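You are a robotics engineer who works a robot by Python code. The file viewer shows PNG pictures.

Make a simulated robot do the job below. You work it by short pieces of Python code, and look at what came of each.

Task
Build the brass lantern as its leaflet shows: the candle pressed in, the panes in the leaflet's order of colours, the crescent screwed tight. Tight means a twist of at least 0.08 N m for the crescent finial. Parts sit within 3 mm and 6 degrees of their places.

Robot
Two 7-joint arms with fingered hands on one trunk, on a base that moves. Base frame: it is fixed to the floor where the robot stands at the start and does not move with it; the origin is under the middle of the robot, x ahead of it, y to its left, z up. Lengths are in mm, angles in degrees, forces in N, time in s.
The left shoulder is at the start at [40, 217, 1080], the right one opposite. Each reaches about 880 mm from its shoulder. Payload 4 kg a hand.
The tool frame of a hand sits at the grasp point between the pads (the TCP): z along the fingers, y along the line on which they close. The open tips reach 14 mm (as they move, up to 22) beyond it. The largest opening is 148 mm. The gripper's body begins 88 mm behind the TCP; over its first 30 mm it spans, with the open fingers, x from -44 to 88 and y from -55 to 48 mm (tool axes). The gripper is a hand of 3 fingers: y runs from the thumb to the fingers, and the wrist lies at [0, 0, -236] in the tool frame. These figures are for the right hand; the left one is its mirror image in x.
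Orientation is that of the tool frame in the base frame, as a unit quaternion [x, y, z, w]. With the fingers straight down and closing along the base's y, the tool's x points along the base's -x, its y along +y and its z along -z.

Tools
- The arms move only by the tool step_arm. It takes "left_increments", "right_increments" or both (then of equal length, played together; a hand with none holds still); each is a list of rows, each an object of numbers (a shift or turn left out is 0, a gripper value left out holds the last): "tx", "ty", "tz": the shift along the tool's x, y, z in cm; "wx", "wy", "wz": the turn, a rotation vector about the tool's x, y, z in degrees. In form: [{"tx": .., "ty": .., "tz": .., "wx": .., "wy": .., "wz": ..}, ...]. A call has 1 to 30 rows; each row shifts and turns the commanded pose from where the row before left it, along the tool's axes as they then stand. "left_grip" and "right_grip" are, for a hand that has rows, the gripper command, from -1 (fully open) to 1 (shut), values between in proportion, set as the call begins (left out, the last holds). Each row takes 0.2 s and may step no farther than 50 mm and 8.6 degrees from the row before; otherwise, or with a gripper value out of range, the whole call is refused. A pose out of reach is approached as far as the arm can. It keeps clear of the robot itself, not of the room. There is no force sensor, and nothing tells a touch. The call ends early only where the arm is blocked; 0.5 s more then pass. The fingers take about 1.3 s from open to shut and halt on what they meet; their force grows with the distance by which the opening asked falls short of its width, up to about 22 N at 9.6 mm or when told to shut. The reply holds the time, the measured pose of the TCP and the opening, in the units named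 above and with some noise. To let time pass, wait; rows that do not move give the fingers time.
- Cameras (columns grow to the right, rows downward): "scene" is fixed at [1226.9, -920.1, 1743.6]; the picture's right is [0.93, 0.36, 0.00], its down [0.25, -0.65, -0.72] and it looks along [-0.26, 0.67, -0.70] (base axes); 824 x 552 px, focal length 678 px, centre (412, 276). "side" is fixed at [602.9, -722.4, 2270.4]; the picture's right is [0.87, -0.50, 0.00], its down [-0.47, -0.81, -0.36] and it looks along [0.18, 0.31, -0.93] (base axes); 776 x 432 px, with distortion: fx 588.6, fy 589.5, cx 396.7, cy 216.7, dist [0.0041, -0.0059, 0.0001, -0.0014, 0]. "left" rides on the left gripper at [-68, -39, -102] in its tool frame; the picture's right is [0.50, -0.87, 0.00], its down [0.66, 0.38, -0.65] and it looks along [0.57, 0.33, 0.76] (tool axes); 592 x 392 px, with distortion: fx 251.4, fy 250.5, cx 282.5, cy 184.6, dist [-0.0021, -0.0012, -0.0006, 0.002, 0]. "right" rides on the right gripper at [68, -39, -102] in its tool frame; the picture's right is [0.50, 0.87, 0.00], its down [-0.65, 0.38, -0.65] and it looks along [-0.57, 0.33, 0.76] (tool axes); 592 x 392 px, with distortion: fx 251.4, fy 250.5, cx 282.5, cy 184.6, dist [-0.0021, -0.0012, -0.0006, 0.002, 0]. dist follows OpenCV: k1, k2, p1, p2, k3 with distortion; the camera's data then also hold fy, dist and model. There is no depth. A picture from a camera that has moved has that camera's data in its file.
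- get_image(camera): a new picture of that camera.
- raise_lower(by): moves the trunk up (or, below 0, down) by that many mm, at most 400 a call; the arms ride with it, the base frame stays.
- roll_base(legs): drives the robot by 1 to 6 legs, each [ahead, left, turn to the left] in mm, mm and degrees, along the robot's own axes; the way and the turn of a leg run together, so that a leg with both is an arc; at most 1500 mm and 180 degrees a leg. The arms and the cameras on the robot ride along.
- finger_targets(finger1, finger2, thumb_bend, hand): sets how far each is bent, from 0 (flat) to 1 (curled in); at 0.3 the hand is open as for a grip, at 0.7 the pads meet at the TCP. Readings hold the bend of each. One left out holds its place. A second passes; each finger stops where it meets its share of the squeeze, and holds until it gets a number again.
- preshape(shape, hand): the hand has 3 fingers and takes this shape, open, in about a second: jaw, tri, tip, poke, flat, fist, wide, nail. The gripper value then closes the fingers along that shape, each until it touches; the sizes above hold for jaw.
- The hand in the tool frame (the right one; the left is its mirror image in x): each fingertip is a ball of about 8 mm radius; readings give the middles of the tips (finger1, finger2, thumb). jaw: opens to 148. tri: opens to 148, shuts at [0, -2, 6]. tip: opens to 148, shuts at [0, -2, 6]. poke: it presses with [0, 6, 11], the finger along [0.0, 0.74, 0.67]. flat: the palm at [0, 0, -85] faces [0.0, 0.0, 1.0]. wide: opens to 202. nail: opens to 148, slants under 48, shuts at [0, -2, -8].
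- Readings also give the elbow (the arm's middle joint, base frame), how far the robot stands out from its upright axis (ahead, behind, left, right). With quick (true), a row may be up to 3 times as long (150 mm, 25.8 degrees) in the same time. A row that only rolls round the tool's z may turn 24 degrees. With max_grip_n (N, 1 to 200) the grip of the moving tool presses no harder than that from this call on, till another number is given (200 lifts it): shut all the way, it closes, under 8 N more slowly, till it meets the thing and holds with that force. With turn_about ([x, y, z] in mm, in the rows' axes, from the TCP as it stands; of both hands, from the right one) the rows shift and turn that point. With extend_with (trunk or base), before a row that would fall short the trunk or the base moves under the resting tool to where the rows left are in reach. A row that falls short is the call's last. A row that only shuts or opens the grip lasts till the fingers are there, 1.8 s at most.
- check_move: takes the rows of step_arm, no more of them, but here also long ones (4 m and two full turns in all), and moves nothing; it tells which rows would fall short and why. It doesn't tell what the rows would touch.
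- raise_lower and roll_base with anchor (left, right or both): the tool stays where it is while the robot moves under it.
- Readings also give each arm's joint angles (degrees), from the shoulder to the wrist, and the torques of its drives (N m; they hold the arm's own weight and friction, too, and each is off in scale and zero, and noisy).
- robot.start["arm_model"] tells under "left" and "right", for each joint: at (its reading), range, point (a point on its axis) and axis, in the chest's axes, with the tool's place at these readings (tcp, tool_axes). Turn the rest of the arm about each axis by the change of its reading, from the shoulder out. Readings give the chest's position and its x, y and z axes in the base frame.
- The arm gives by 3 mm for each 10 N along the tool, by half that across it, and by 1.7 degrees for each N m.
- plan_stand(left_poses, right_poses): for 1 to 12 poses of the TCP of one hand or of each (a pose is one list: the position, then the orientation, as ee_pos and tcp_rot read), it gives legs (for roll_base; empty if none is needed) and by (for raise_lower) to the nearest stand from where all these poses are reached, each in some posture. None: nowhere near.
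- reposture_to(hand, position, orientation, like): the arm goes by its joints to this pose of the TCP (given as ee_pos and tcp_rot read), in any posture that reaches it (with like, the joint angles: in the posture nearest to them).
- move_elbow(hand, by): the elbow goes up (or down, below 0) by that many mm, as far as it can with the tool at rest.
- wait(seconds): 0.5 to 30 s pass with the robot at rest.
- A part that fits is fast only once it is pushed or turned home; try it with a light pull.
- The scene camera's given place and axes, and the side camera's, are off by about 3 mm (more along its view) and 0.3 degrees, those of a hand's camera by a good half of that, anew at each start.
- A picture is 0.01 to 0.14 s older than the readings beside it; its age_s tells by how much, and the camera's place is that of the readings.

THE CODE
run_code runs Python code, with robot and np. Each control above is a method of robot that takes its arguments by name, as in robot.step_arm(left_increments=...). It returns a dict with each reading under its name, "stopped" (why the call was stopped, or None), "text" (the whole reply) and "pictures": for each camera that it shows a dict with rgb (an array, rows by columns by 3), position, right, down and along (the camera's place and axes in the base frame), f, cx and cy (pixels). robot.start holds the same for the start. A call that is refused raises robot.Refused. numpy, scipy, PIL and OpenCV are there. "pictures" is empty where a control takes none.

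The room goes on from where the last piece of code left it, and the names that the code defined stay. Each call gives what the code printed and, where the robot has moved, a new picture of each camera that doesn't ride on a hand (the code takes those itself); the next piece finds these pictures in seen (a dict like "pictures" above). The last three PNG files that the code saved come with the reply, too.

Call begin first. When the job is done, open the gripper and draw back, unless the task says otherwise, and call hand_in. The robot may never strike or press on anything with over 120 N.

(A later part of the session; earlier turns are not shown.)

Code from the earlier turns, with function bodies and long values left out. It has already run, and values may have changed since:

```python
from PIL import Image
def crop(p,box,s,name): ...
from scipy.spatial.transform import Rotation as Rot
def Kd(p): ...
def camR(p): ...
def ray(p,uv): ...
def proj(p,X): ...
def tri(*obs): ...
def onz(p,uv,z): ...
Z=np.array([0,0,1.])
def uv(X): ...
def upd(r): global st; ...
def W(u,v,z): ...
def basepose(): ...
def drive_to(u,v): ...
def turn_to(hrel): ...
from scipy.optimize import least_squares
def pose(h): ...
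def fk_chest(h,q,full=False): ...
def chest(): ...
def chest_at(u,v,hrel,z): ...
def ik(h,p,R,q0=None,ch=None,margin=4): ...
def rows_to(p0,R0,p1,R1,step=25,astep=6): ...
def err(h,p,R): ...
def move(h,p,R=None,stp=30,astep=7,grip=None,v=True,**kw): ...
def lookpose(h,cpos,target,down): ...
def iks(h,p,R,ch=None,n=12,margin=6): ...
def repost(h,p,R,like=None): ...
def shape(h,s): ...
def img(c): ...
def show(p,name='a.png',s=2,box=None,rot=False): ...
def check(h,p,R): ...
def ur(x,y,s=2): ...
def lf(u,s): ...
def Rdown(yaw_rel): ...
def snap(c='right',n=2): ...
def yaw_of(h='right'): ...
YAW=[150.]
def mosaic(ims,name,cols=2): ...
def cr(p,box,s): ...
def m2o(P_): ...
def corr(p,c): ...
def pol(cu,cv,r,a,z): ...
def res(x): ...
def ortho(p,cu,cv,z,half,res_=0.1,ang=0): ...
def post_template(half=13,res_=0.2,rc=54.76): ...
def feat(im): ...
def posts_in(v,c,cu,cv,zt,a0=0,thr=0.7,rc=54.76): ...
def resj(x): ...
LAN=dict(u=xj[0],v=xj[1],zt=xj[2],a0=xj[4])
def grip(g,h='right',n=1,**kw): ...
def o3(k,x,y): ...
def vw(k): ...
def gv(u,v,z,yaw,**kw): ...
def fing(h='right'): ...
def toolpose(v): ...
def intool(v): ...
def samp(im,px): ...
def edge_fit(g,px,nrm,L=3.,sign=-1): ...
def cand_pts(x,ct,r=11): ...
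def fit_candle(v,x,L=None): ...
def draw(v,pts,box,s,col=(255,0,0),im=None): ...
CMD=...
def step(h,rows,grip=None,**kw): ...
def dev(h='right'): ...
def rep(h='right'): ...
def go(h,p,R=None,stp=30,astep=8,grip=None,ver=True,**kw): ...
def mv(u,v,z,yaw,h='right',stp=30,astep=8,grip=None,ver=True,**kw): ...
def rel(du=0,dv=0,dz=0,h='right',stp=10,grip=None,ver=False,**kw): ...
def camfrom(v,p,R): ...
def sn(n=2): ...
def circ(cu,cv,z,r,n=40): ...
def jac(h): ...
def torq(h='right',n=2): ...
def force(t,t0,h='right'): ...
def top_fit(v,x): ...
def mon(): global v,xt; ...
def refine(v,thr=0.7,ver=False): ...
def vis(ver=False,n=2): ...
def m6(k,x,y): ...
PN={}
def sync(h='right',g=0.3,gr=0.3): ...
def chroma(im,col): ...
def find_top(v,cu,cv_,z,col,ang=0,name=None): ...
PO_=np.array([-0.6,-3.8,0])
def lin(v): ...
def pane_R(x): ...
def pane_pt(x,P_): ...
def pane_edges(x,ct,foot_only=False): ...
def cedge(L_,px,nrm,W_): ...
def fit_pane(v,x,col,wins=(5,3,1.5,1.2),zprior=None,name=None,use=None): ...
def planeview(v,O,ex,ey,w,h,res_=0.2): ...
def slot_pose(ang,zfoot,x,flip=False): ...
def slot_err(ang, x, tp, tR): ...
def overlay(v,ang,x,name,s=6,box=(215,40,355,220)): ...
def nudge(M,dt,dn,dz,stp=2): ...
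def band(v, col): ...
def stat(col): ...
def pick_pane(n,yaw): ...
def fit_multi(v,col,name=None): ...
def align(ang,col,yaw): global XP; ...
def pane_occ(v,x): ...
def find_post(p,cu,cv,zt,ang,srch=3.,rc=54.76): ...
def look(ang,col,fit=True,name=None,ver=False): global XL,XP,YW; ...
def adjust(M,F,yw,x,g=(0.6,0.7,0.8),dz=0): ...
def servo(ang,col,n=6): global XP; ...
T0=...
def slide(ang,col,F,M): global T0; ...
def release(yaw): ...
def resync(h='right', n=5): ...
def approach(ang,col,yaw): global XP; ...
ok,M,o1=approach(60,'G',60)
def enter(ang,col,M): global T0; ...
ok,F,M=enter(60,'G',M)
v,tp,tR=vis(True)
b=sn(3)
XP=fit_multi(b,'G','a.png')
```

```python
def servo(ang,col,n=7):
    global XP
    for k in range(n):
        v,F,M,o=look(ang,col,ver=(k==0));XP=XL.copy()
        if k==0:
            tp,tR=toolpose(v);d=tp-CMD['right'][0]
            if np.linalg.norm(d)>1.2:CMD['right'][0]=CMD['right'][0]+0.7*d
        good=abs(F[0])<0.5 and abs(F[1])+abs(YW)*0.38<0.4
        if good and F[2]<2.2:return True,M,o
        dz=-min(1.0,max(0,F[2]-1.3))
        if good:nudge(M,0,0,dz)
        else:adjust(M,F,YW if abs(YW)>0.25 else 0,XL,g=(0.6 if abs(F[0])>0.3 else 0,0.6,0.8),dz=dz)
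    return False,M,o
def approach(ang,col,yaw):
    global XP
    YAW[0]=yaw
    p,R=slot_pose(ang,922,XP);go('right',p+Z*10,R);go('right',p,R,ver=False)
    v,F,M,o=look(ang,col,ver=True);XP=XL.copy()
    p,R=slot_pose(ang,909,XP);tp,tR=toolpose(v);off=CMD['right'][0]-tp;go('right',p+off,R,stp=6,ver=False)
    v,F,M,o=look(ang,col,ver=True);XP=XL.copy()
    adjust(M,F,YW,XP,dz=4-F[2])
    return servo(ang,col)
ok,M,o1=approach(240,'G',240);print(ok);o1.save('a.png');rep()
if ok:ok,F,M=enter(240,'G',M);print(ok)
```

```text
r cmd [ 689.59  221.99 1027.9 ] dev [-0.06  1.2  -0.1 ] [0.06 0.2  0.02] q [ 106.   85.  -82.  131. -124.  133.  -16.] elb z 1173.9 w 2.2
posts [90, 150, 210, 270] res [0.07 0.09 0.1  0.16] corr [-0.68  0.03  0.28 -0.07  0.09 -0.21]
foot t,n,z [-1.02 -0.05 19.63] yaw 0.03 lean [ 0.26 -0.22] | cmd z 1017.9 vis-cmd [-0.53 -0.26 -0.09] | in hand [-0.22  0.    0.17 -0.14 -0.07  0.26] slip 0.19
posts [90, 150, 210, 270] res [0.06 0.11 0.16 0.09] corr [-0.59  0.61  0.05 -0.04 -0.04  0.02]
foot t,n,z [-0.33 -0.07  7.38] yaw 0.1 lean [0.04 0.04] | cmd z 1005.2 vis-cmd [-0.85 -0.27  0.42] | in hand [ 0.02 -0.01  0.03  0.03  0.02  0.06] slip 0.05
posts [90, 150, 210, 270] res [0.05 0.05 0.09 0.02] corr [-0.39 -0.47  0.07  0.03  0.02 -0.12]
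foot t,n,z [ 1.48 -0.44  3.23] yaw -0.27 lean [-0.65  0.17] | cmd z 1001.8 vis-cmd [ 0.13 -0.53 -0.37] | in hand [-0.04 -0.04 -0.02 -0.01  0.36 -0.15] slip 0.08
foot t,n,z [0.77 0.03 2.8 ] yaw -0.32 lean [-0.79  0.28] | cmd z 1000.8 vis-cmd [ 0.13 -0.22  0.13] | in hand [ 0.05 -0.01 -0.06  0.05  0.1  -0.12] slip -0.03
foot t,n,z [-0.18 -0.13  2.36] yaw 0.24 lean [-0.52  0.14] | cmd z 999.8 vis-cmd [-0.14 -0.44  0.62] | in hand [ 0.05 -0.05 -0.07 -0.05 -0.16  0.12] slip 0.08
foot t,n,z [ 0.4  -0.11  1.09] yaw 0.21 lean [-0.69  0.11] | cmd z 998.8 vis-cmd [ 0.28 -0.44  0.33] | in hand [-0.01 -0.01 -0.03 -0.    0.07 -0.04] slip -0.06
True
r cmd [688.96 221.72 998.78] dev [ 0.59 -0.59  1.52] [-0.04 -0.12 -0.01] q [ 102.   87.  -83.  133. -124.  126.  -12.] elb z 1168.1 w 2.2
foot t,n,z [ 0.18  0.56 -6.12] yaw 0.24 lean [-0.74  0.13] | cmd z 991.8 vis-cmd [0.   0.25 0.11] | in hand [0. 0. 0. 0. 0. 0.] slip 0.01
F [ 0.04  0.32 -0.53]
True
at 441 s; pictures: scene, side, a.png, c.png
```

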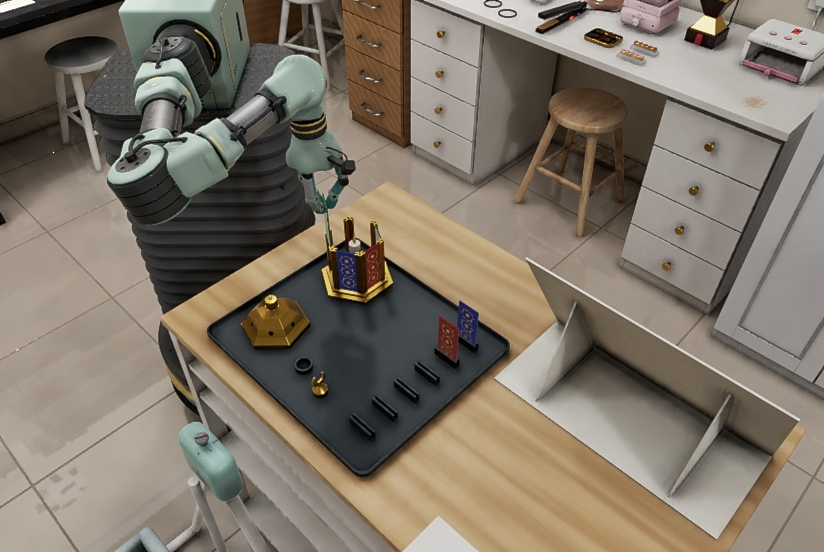

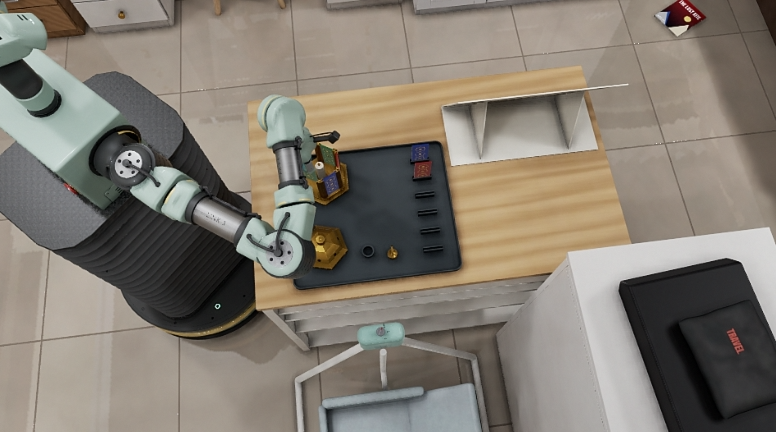

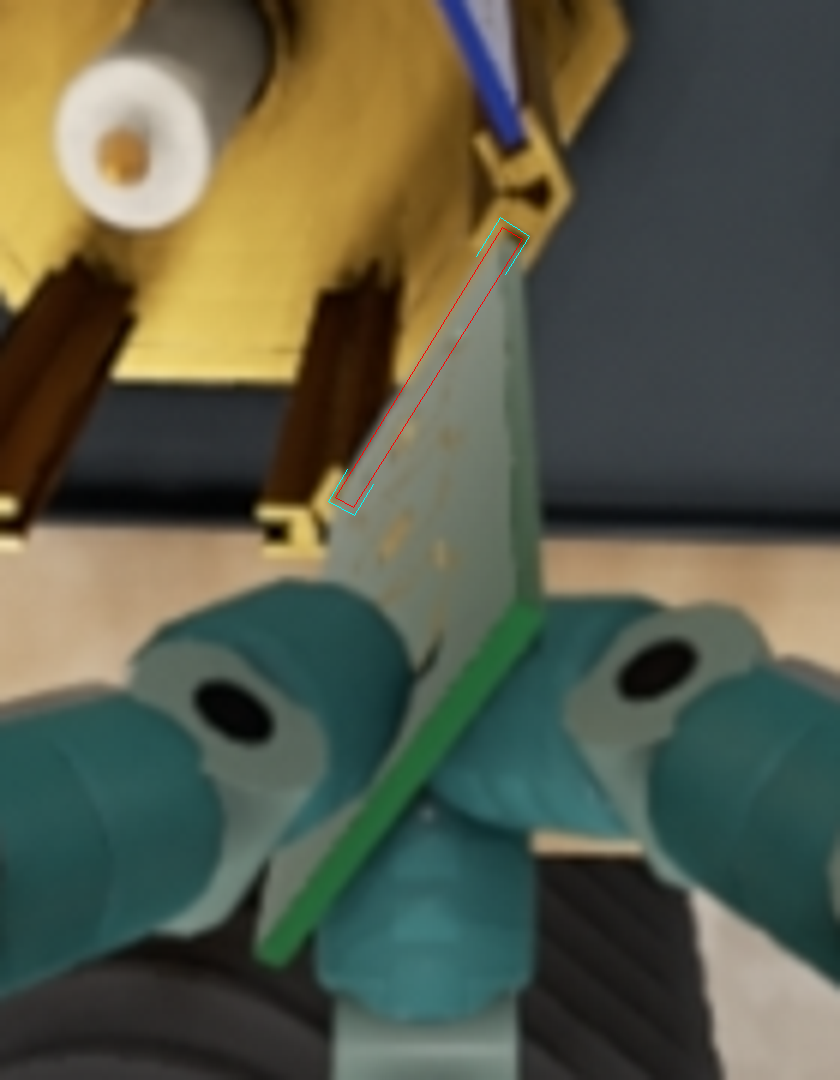

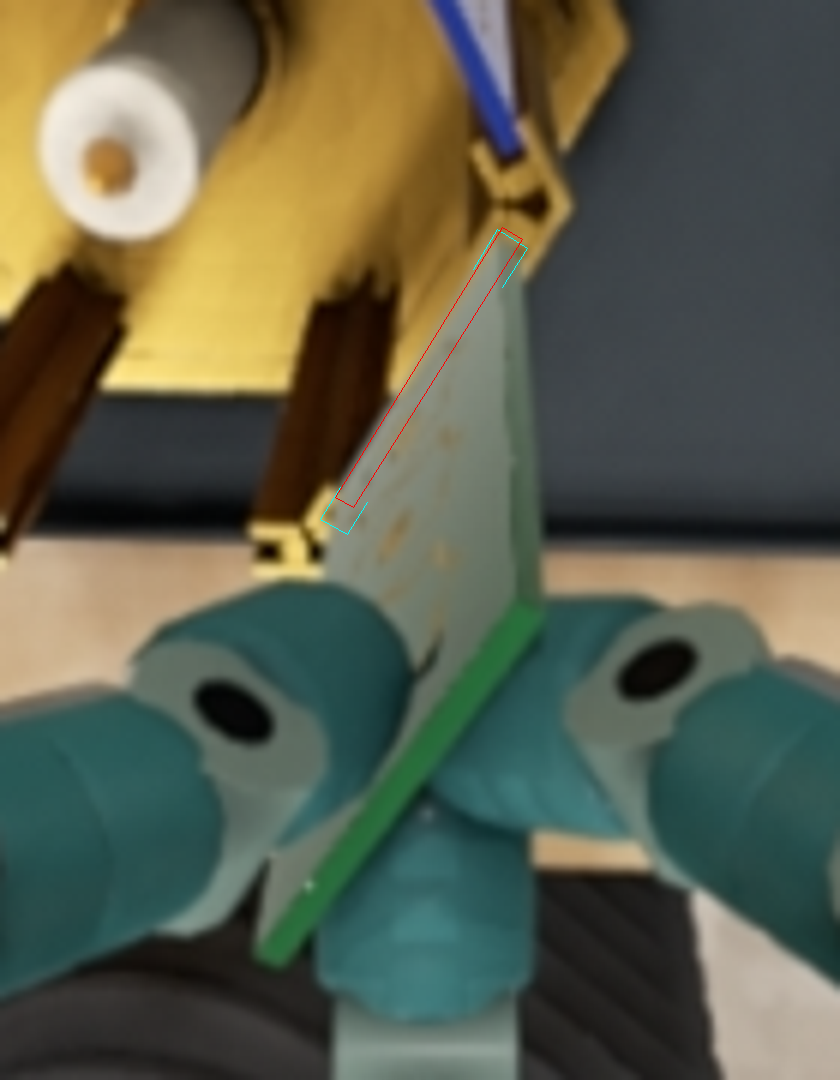

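```python
if slide(240,'G',F,M):
    release(240)
    mv(860,230,1000,150)
    a=pick_pane('R5',90.35)
    rel(-40,0,100,stp=20)
    mv(860,170,1020,110);sync();upd(robot.wait(seconds=0.5));b=sn(3)
    XP=fit_multi(b,'R','c.png')
```

```text
seat at cmd z 896.3
foot t,n,z [ -0.32   1.09 -16.63] yaw 0.22 lean [-0.67  0.03] | cmd z 981.3 vis-cmd [-0.43  0.68  0.07] | in hand [0. 0. 0. 0. 0. 0.] slip -0.21
   at mouth [-0.44  1.1 ] F [-0.2   0.61  0.02]
foot t,n,z [  0.03   0.01 -42.15] yaw 0.26 lean [-0.7   0.03] | cmd z 956.3 vis-cmd [-0.33  0.1  -0.45] | in hand [0. 0. 0. 0. 0. 0.] slip -0.07
   at mouth [-0.27  0.02] F [-0.05  1.14 -0.54]
foot t,n,z [  0.01   0.74 -70.67] yaw 0.33 lean [-0.65 -0.09] | cmd z 926.3 vis-cmd [-0.44  0.73  1.04] | in hand [0. 0. 0. 0. 0. 0.] slip -0.05
   at mouth [-0.45  0.68] F [ 0.03  1.63 -1.17]
foot t,n,z [ -0.6   -0.51 -92.74] yaw 0.32 lean [-0.71  0.06] | cmd z 905.3 vis-cmd [-1.33 -0.04 -0.04] | in hand [0. 0. 0. 0. 0. 0.] slip 0.12
   at mouth [-1.27 -0.45] F [-0.05  1.77 -1.7 ]
cmd z 899.3 dev [ 0.31 -0.07 -1.41] F [ 0.03 -0.14  0.58] slip 0.23 w 2.2 [(90, [0.7, -0.2]), (210, [0.5, -0.3])]
cmd z 897.3 dev [ 0.67 -0.9   0.69] F [ 0.15 -0.41  0.49] slip 0.16 w 2.2 [(90, [1.0, -0.5]), (210, [0.8, -0.6])]
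cmd z 896.0 dev [ 0.41 -0.79 -0.31] F [0.22 0.28 0.56] slip 0.05 w 2.2 [(90, [0.8, -0.5]), (210, [0.9, -0.3])]
cmd z 895.0 dev [ 0.54 -0.85  0.39] F [0.02 0.26 2.78] slip -0.05 w 2.2 [(90, [1.2, -1.2]), (210, [1.5, -0.3])]
stopped at -1.3
w 16.9 [[14.8, 8.6, 5.0], [-12.2, 8.6, 5.0], [0.2, -16.4, 6.0]] [0.66, 0.66, 0.66] at [690.54 220.35 895.9 ]
r cmd [714.85 267.08 965.  ] dev [-0.27 -2.05  1.6 ] [-0.13 -0.22  0.12] q [  93.   78.  -85.  125. -125.  119.   -8.] elb z 1167.5 w 51.6
posts [30, 150, 210, 330] res [0.26 0.14 0.16 0.25] corr [-1.29  0.96  0.24  0.19  0.02 -0.08]
[-0.53  1.27  0.18]
r cmd [ 860.  230. 1000.] dev [-0.74 -0.22 -0.2 ] [-0.16  0.01  0.29] q [  94.   75.  -79.   90. -138.  133.   43.] elb z 1168.8 w 51.6
r cmd [954.26 246.21 985.  ] dev [ 0.75  0.56 -1.8 ] [-0.22 -0.05  0.12] q [  90.   61.  -73.   59. -147.  131.   84.] elb z 1158.1 w 28.2
r cmd [984.26 246.21 925.  ] dev [-0.59  0.22  0.9 ] [-0.22 -0.05  0.12] q [  83.   56.  -70.   46. -144.  120.   82.] elb z 1134.7 w 28.2
top [981.29 239.1  884.43] 0.78 0.52
Traceback (most recent call last):
  File "code55", line 5, in <module>
    a=pick_pane('R5',90.35)
  File "code45", line 6, in pick_pane
    assert np.linalg.norm(c1-c)<4 and sc>0.3
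           ^^^^^^^^^^^^^^^^^^^^^^^^^^^^^^^^^
AssertionError
at 473 s; pictures: scene, side, a.png, b.png
```

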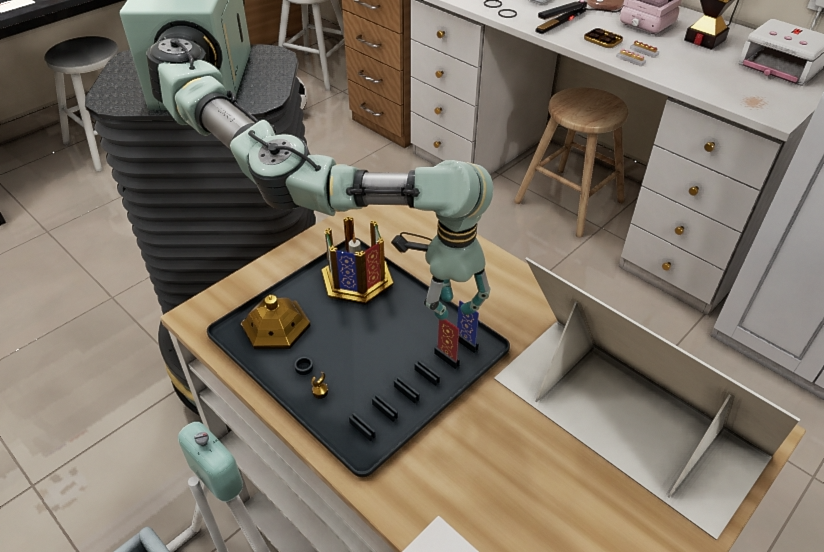

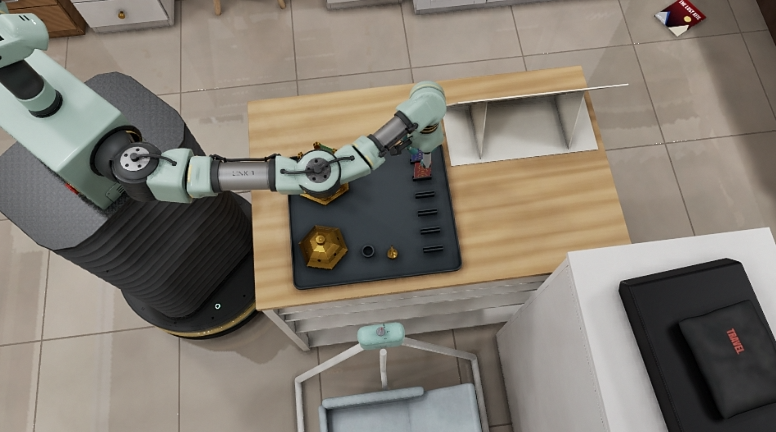

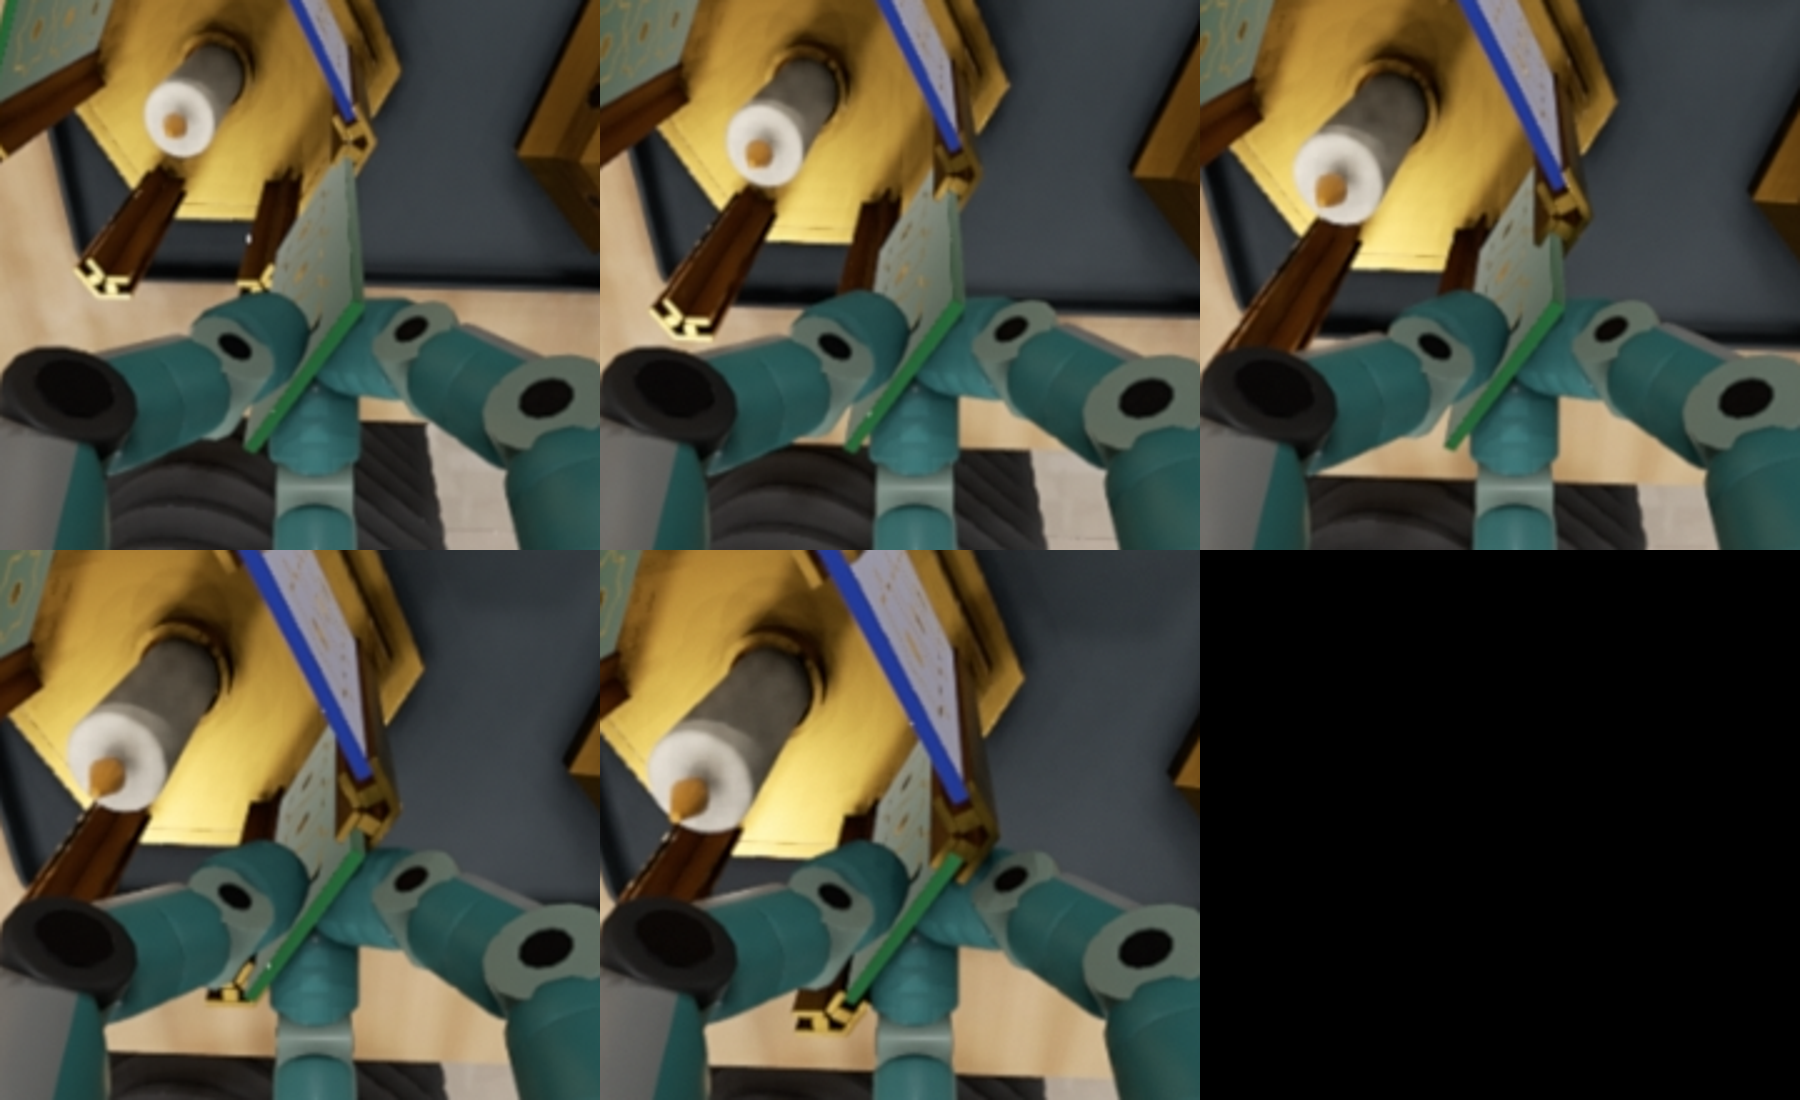

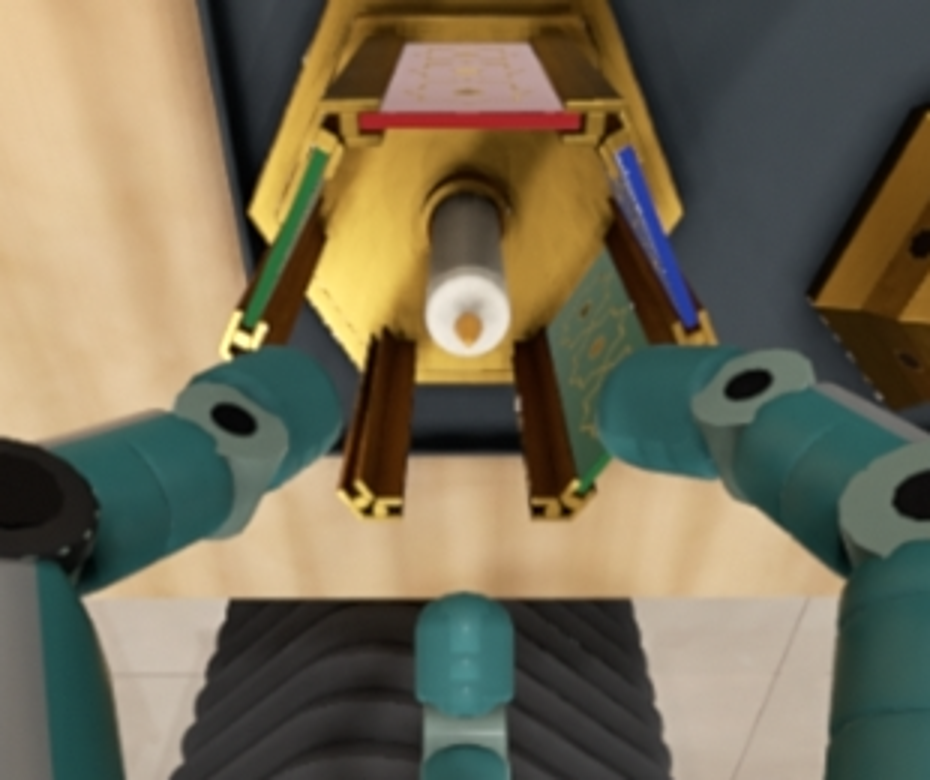

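```python
upd(robot.wait(seconds=0.5));a=sn();c=PN['R5'];c1,ang,sc=find_top(a,981.3,239.1,c[2],'R',name='b.png');print(c1,ang,sc);rep()
t=uv(W(*c1)-Rdown(90.35)@PO_)
mv(t[0],t[1],905,90.35,stp=10);upd(robot.wait(seconds=0.5));a2=sn();print(find_top(a2,*c1,'R'))
mosaic([cr(x,(170,30,400,260),3.4) for x in(a,a2)],'a.png')
```

```text
[981.61 239.18 884.43] 0.8041280912162054 0.5260679529011036
r cmd [984.08 246.28 925.27] dev [-0.19  0.14  0.23] [-0.16 -0.03  0.08] q [  83.   56.  -70.   46. -144.  120.   82.] elb z 1134.7 w 28.2
r cmd [980.98 242.98 905.  ] dev [0.01 0.03 0.5 ] [-0.22 -0.05  0.12] q [  80.   57.  -68.   48. -143.  118.   84.] elb z 1120.3 w 28.2
(array([984.59, 239.57, 884.43]), np.float64(-0.3449769500880607), np.float64(0.5283918227227216))
at 475 s; pictures: scene, side, b.png, a.png
```

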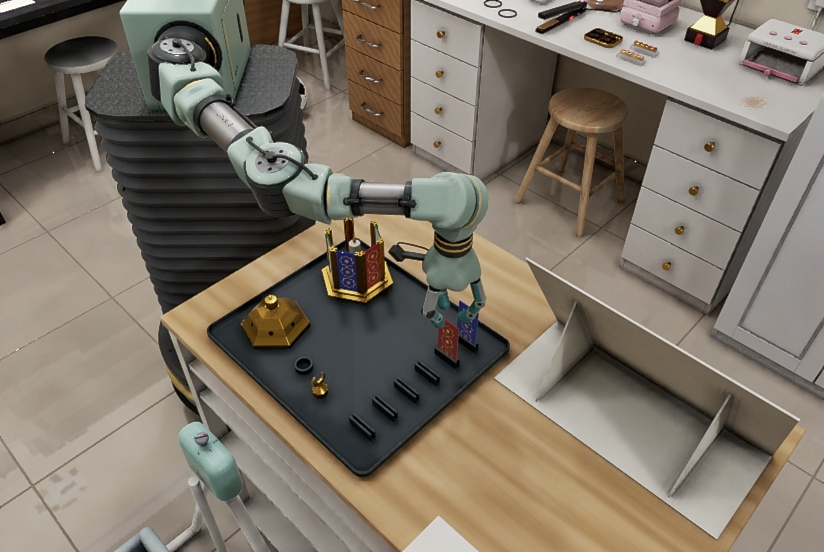

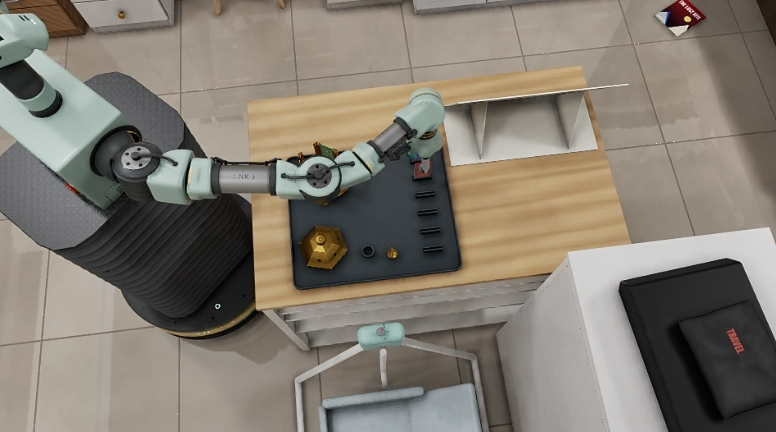

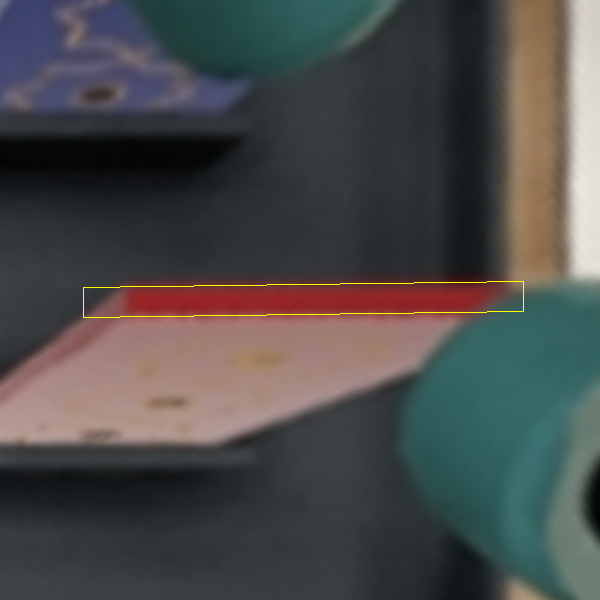

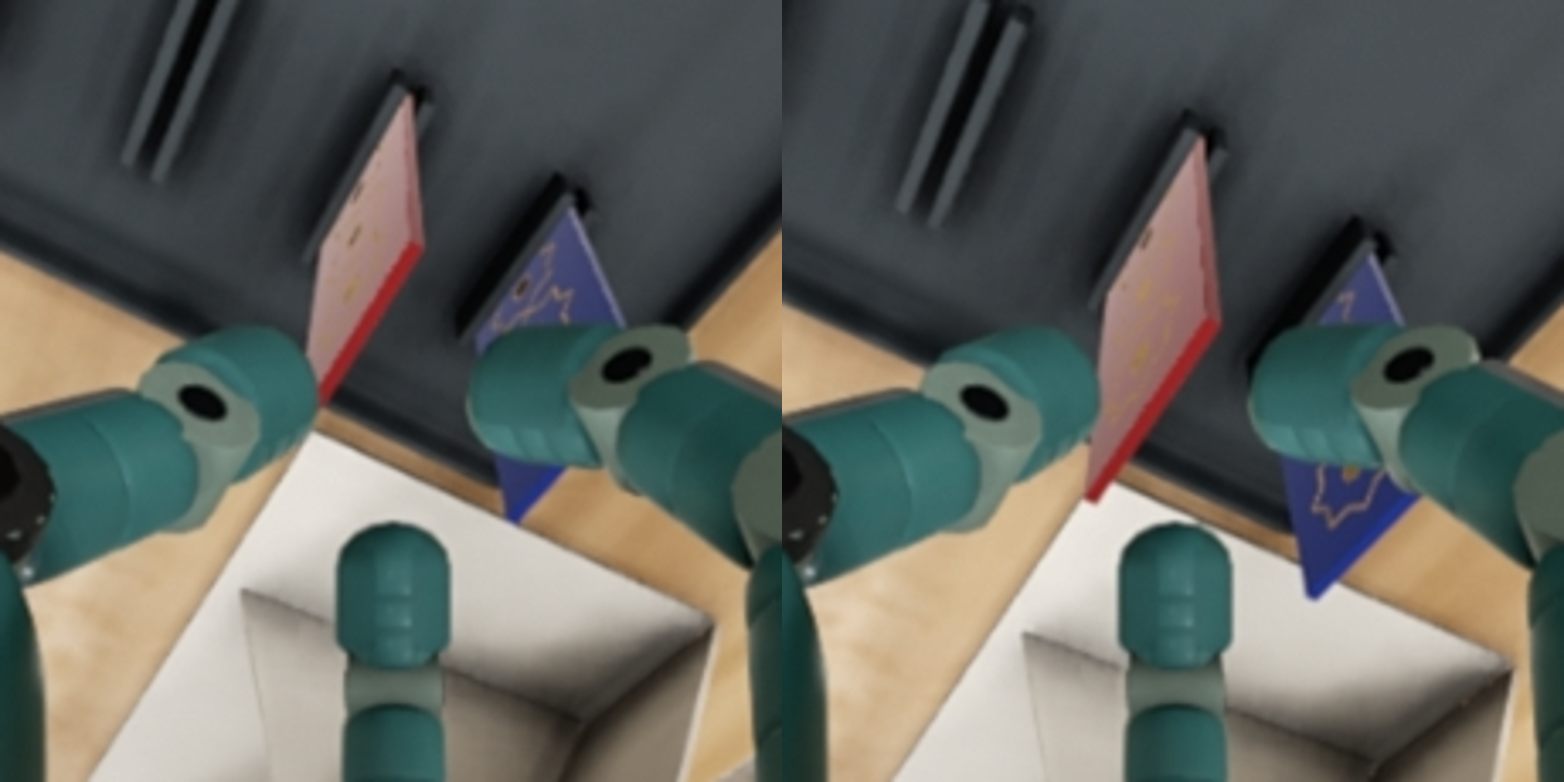

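```python
def finish_pick(c2,yaw):
    t=uv(W(*c2)-Rdown(yaw)@PO_)
    mv(t[0],t[1],903,yaw,stp=6,ver=False);mv(t[0],t[1],881,yaw,stp=6)
    grip(1,max_grip_n=8);upd(robot.wait(seconds=1));fing()
    rel(0,0,12,stp=4);rel(0,0,20,stp=6);upd(robot.wait(seconds=0.5));fing()
upd(robot.move_elbow(hand='right',by=45));rep();upd(robot.wait(seconds=0.5))
c2,ang,sc=find_top(sn(),984.6,239.6,884.4,'R');print(c2,ang,sc)
assert np.linalg.norm(c2-[984.6,239.6,884.4])<2.5
finish_pick(c2,90.35)
rel(-40,0,100,stp=20)
mv(860,170,1020,110);sync();upd(robot.wait(seconds=0.5));b=sn(3)
XP=fit_multi(b,'R','c.png')
ok,M,o1=approach(180,'R',180);print(ok);o1.save('a.png');rep()
```

```text
r cmd [980.98 242.98 905.  ] dev [-0.13  0.62  0.1 ] [-0.11 -0.02  0.12] q [  94.   58. -102.   48. -115.  103.   92.] elb z 1163.0 w 28.2
[985.32 239.64 884.4 ] -0.28016960691920145 0.5274169470308618
r cmd [984.7  243.43 881.  ] dev [-0.18 -0.01 -0.8 ] [-0.14  0.09  0.12] q [  91.   57. -101.   45. -113.  100.   92.] elb z 1151.5 w 28.2
w 0.3 [[6.3, 5.1, 4.9], [-5.4, 5.9, 5.9], [0.0, -8.9, 7.5]] [0.7, 0.7, 0.7] at [984.46 243.3  880.  ]
w 0.0 [[6.7, 4.3, 5.4], [-7.2, 5.4, 6.3], [0.0, -8.9, 7.5]] [0.7, 0.7, 0.7] at [984.75 243.64 913.4 ]
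r cmd [ 860.  170. 1020.] dev [0.08 1.27 0.8 ] [-0.08  0.21 -0.12] q [ 127.   81. -114.   91. -130.  128.   79.] elb z 1196.3 w 0.1
pane [-1.01 -3.42 -3.35 -4.81 -0.62  0.08] [ 0.04  0.06  0.08 -0.07  0.57 -0.18 -0.17] 0.33 foot [-2.08  4.88 95.3 ]
r cmd [ 663.73  265.96 1027.39] dev [-1.78  0.78  0.11] [ 0.17 -0.25 -0.14] q [ 127.   74. -107.  135. -116.  122.   64.] elb z 1222.3 w 0.1
posts [30, 90, 150, 210] res [0.02 0.12 0.23 0.12] corr [ 0.2   1.22 -0.34 -0.04 -0.02  0.05]
foot t,n,z [ 0.26  1.78 21.11] yaw 0.2 lean [-1.02 -0.85] | cmd z 1017.4 vis-cmd [-0.6   0.62  1.06] | in hand [-0.16  0.3  -0.18 -0.45  0.63  0.12] slip -0.82
posts [30, 90, 150, 210] res [0.17 0.09 0.3  0.16] corr [ 0.66  0.66  0.3   0.01  0.05 -0.25]
foot t,n,z [-0.56  0.94  5.8 ] yaw -0.13 lean [ 0.81 -0.52] | cmd z 1003.1 vis-cmd [-0.2   1.    0.09] | in hand [-0.14  0.04  0.13 -0.41 -0.43  0.13] slip 0.07
posts [30, 90, 210] res [0.05 0.08 0.04] corr [ 0.8   0.68  0.15 -0.03 -0.02  0.11]
foot t,n,z [-0.51  0.17  4.2 ] yaw -0.39 lean [ 1.2  -0.44] | cmd z 1001.3 vis-cmd [-0.2   1.04  0.29] | in hand [ 0.09 -0.05 -0.    0.23 -0.28 -0.68] slip 0.12
foot t,n,z [ 0.62 -0.1   2.65] yaw -0.01 lean [-0.09 -0.3 ] | cmd z 1000.3 vis-cmd [-0.6   1.01 -0.4 ] | in hand [-0.06 -0.04 -0.13 -0.06  0.78  0.24] slip -0.21
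foot t,n,z [ 1.17 -0.48  2.44] yaw -0.2 lean [-0.45 -0.22] | cmd z 999.3 vis-cmd [-0.16  0.71  0.21] | in hand [ 0.12 -0.08 -0.18  0.02  0.19 -0.23] slip -0.17
foot t,n,z [0.52 0.04 1.16] yaw -0.1 lean [-0.4  -0.28] | cmd z 998.3 vis-cmd [-0.08  0.89 -0.13] | in hand [ 0.02 -0.01 -0.06 -0.01 -0.01  0.1 ] slip -0.19
foot t,n,z [ 0.71 -0.09  1.41] yaw -0.21 lean [-0.52 -0.27] | cmd z 998.3 vis-cmd [0.23 0.86 0.01] | in hand [ 0.08 -0.07 -0.11  0.    0.05 -0.11] slip -0.15
foot t,n,z [-0.47  0.72  1.43] yaw -0.02 lean [ 0.14 -0.49] | cmd z 998.2 vis-cmd [0.26 1.29 0.32] | in hand [-0.13  0.12  0.16 -0.04 -0.36  0.24] slip -0.13
foot t,n,z [ 0.97 -0.59  0.95] yaw -0.32 lean [-0.5  -0.21] | cmd z 998.1 vis-cmd [ 0.65  0.68 -0.17] | in hand [ 0.12 -0.01 -0.14  0.16  0.41 -0.35] slip -0.04
False
r cmd [665.14 266.72 998.1 ] dev [ 0.35 -2.38 -1.6 ] [-0.05 -0.05 -0.12] q [ 122.   76. -108.  137. -119.  117.   67.] elb z 1207.8 w 0.1
at 502 s; pictures: scene, side, c.png, a.png
```

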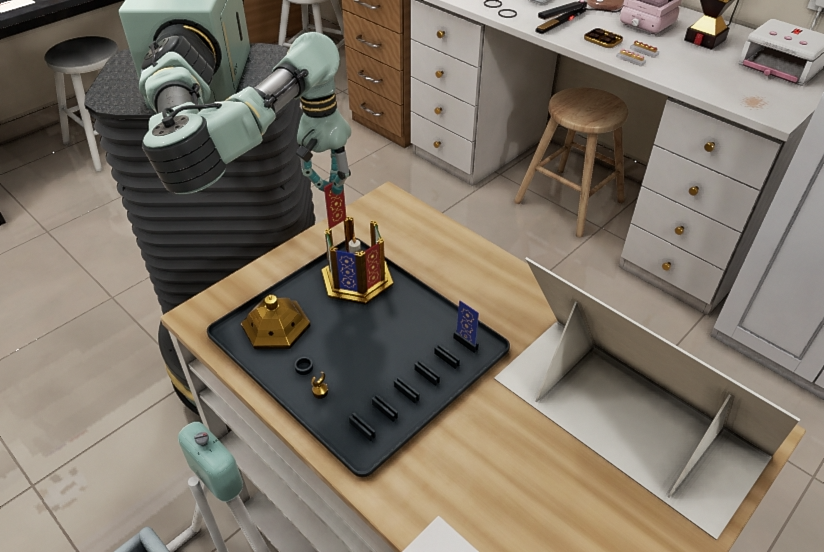

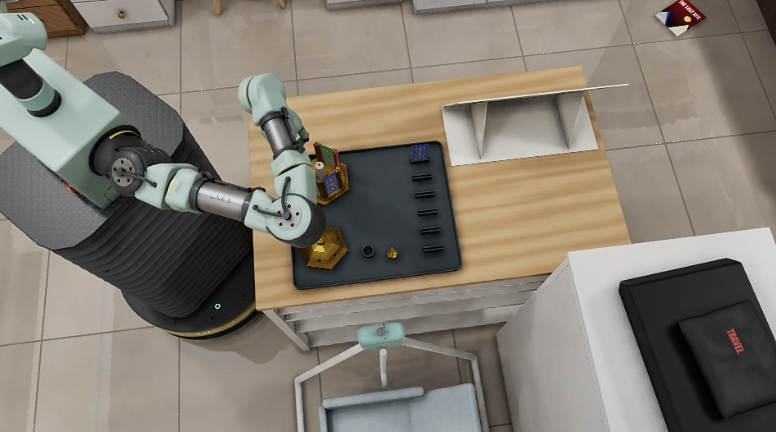

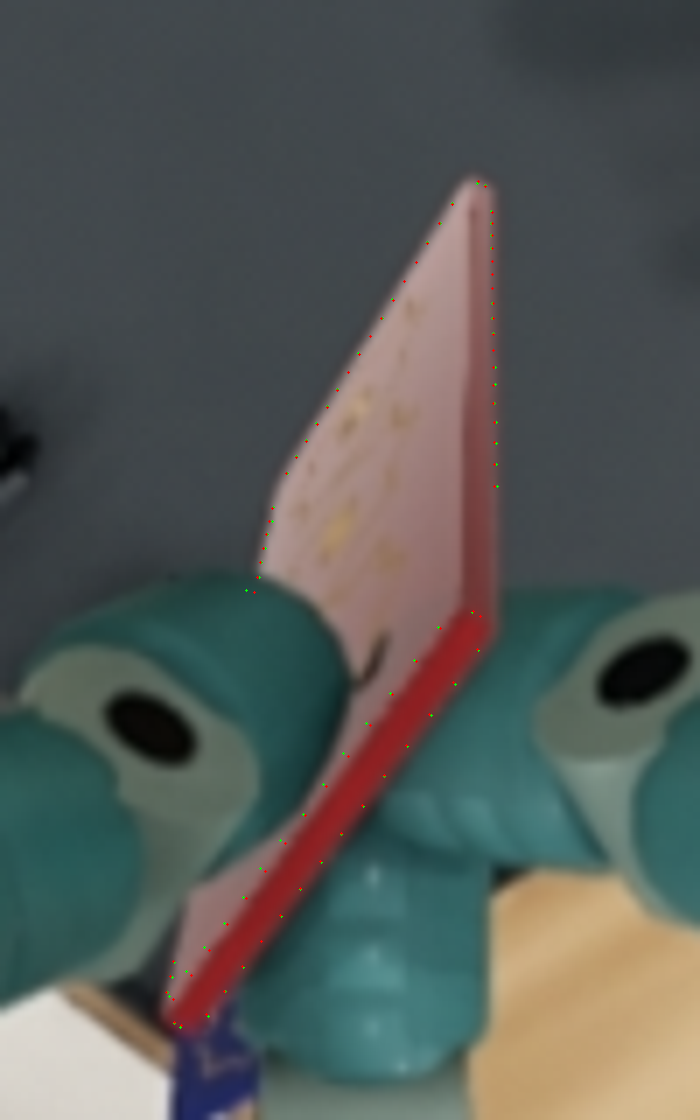

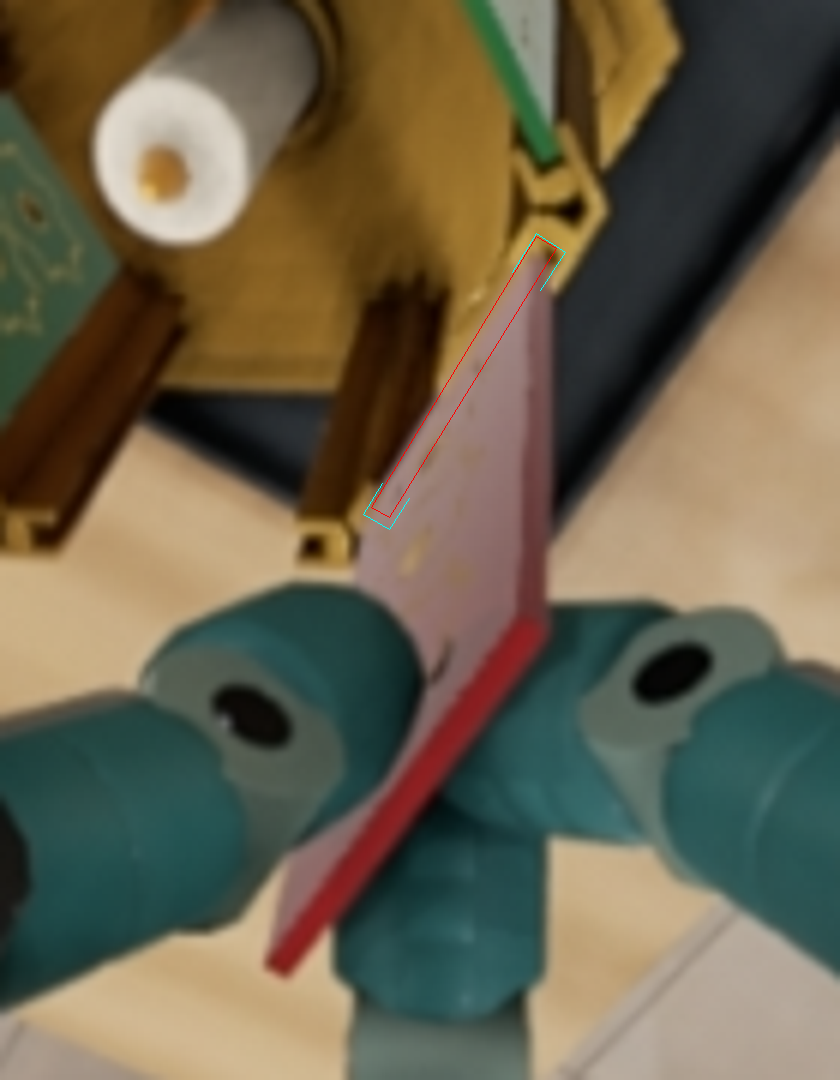

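```python
p0,R0=CMD['right'][0].copy(),CMD['right'][1].copy()
rel(0,0,22,stp=8);rel(175,-70,0,stp=15);upd(robot.wait(seconds=0.5));b=sn(3);XB=fit_multi(b,'R','c.png');XP=XB.copy()
def fit_pane(v,x,col,wins=(5,3,1.5,1.2),zprior=None,name=None,use=None):
    ct=intool(v);L_=lin(v);i={'R':0,'G':1,'B':2}[col];Cc=(L_[...,i]*2-L_[...,(i+1)%3]-L_[...,(i+2)%3])[...,None]
    x=np.array(x,float)
    for W_ in wins:
        o,n,K=pane_edges(x,ct);e,w=cedge(L_,o,n,W_);e2,w2=cedge(Cc,o,n,min(W_,2));m=K>=4;e[m]=e2[m]
        ok=np.ones(len(K),bool) if use is None else np.isin(K,use)
        if PRI[0] is not None: ok&=K!=3
        pr=lambda y:np.zeros(3) if PRI[0] is None else np.array([(y[4]-PRI[0][4])*8,(y[0]-PRI[0][0])*3,(y[2]-PRI[0][2])*3])
        s=least_squares(lambda y:np.r_[((pane_edges(y,ct)[0]-e)*n).sum(1)[ok],np.repeat(pr(y)/4,6),0 if zprior is None else (y[2]-zprior)*1.0],x,loss='soft_l1',f_scale=0.2);x=s.x
    r=s.fun[:ok.sum()]
    if name:
        box=(235,55,335,215);im=draw(v,e,box,7,(0,255,0));im=draw(v,pane_edges(x,ct)[0],box,7,im=im);Image.fromarray(im).save(name)
    return x,np.array([r[K[ok]==k].mean() if (K[ok]==k).any() else 0 for k in range(7)]),np.sqrt(np.mean(r**2))
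PRI=[XB.copy()]
def approach(ang,col,yaw):
    global XP
    YAW[0]=yaw
    p,R=slot_pose(ang,922,XP);go('right',p+Z*5,R,stp=15,astep=4);go('right',p,R,ver=False)
    v,F,M,o=look(ang,col,ver=True);XP=XL.copy()
    p,R=slot_pose(ang,909,XP);tp,tR=toolpose(v);off=CMD['right'][0]-tp;go('right',p+off,R,stp=6,ver=False)
    v,F,M,o=look(ang,col,ver=True);XP=XL.copy()
    adjust(M,F,YW,XP,dz=4-F[2])
    return servo(ang,col)
ok,M,o1=approach(180,'R',180);print(ok,XP);o1.save('a.png');rep()
```

```text
pane [-1.41 -3.01 -3.15 -5.76 -0.54  0.15] [ 0.07  0.09  0.36 -0.39  0.54 -0.15 -0.22] 0.34 foot [-2.36  6.92 95.34]
r cmd [ 664.17  265.57 1022.57] dev [ 0.48 -0.82 -0.07] [0.33 0.26 0.28] q [ 127.   75. -108.  136. -117.  120.   64.] elb z 1222.4 w 0.1
posts [30, 90, 150, 210] res [0.09 0.11 0.11 0.12] corr [ 1.28  0.6   0.14 -0.09  0.09 -0.05]
foot t,n,z [ 0.14  1.84 20.18] yaw -0.2 lean [ 0.02 -0.19] | cmd z 1017.6 vis-cmd [0.13 1.67 0.26] | in hand [ 0.03 -0.02 -0.03 -0.03  0.03 -0.1 ] slip -0.05
posts [30, 90, 210] res [0.09 0.08 0.1 ] corr [ 1.58  0.98  0.43 -0.09  0.14 -0.15]
foot t,n,z [-0.46  0.86  6.88] yaw -0.13 lean [ 0.14 -0.3 ] | cmd z 1004.3 vis-cmd [-0.08  2.25  0.22] | in hand [-0.11 -0.03 -0.02 -0.12 -0.02  0.08] slip -0.07
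posts [30, 90, 210] res [0.08 0.05 0.1 ] corr [ 1.42  1.03  0.53 -0.09  0.15 -0.2 ]
foot t,n,z [-0.27  0.18  3.95] yaw -0.14 lean [ 0.12 -0.29] | cmd z 1001.4 vis-cmd [-0.23  2.19  0.17] | in hand [ 0.05 -0.   -0.   -0.01  0.01 -0.07] slip -0.03
foot t,n,z [-0.47 -0.2   1.87] yaw 0.02 lean [ 0.14 -0.12] | cmd z 1000.5 vis-cmd [-0.25  0.45 -1.04] | in hand [ 0.   -0.   -0.01  0.03  0.    0.1 ] slip -0.03
True [-1.43 -3.07 -3.22 -5.9  -0.52  0.16]
r cmd [ 664.89  265.63 1000.52] dev [ 1.68 -1.8  -0.12] [0.3  0.29 0.32] q [ 124.   76. -109.  137. -119.  117.   66.] elb z 1212.3 w 0.1
at 515 s; pictures: scene, side, c.png, a.png
```

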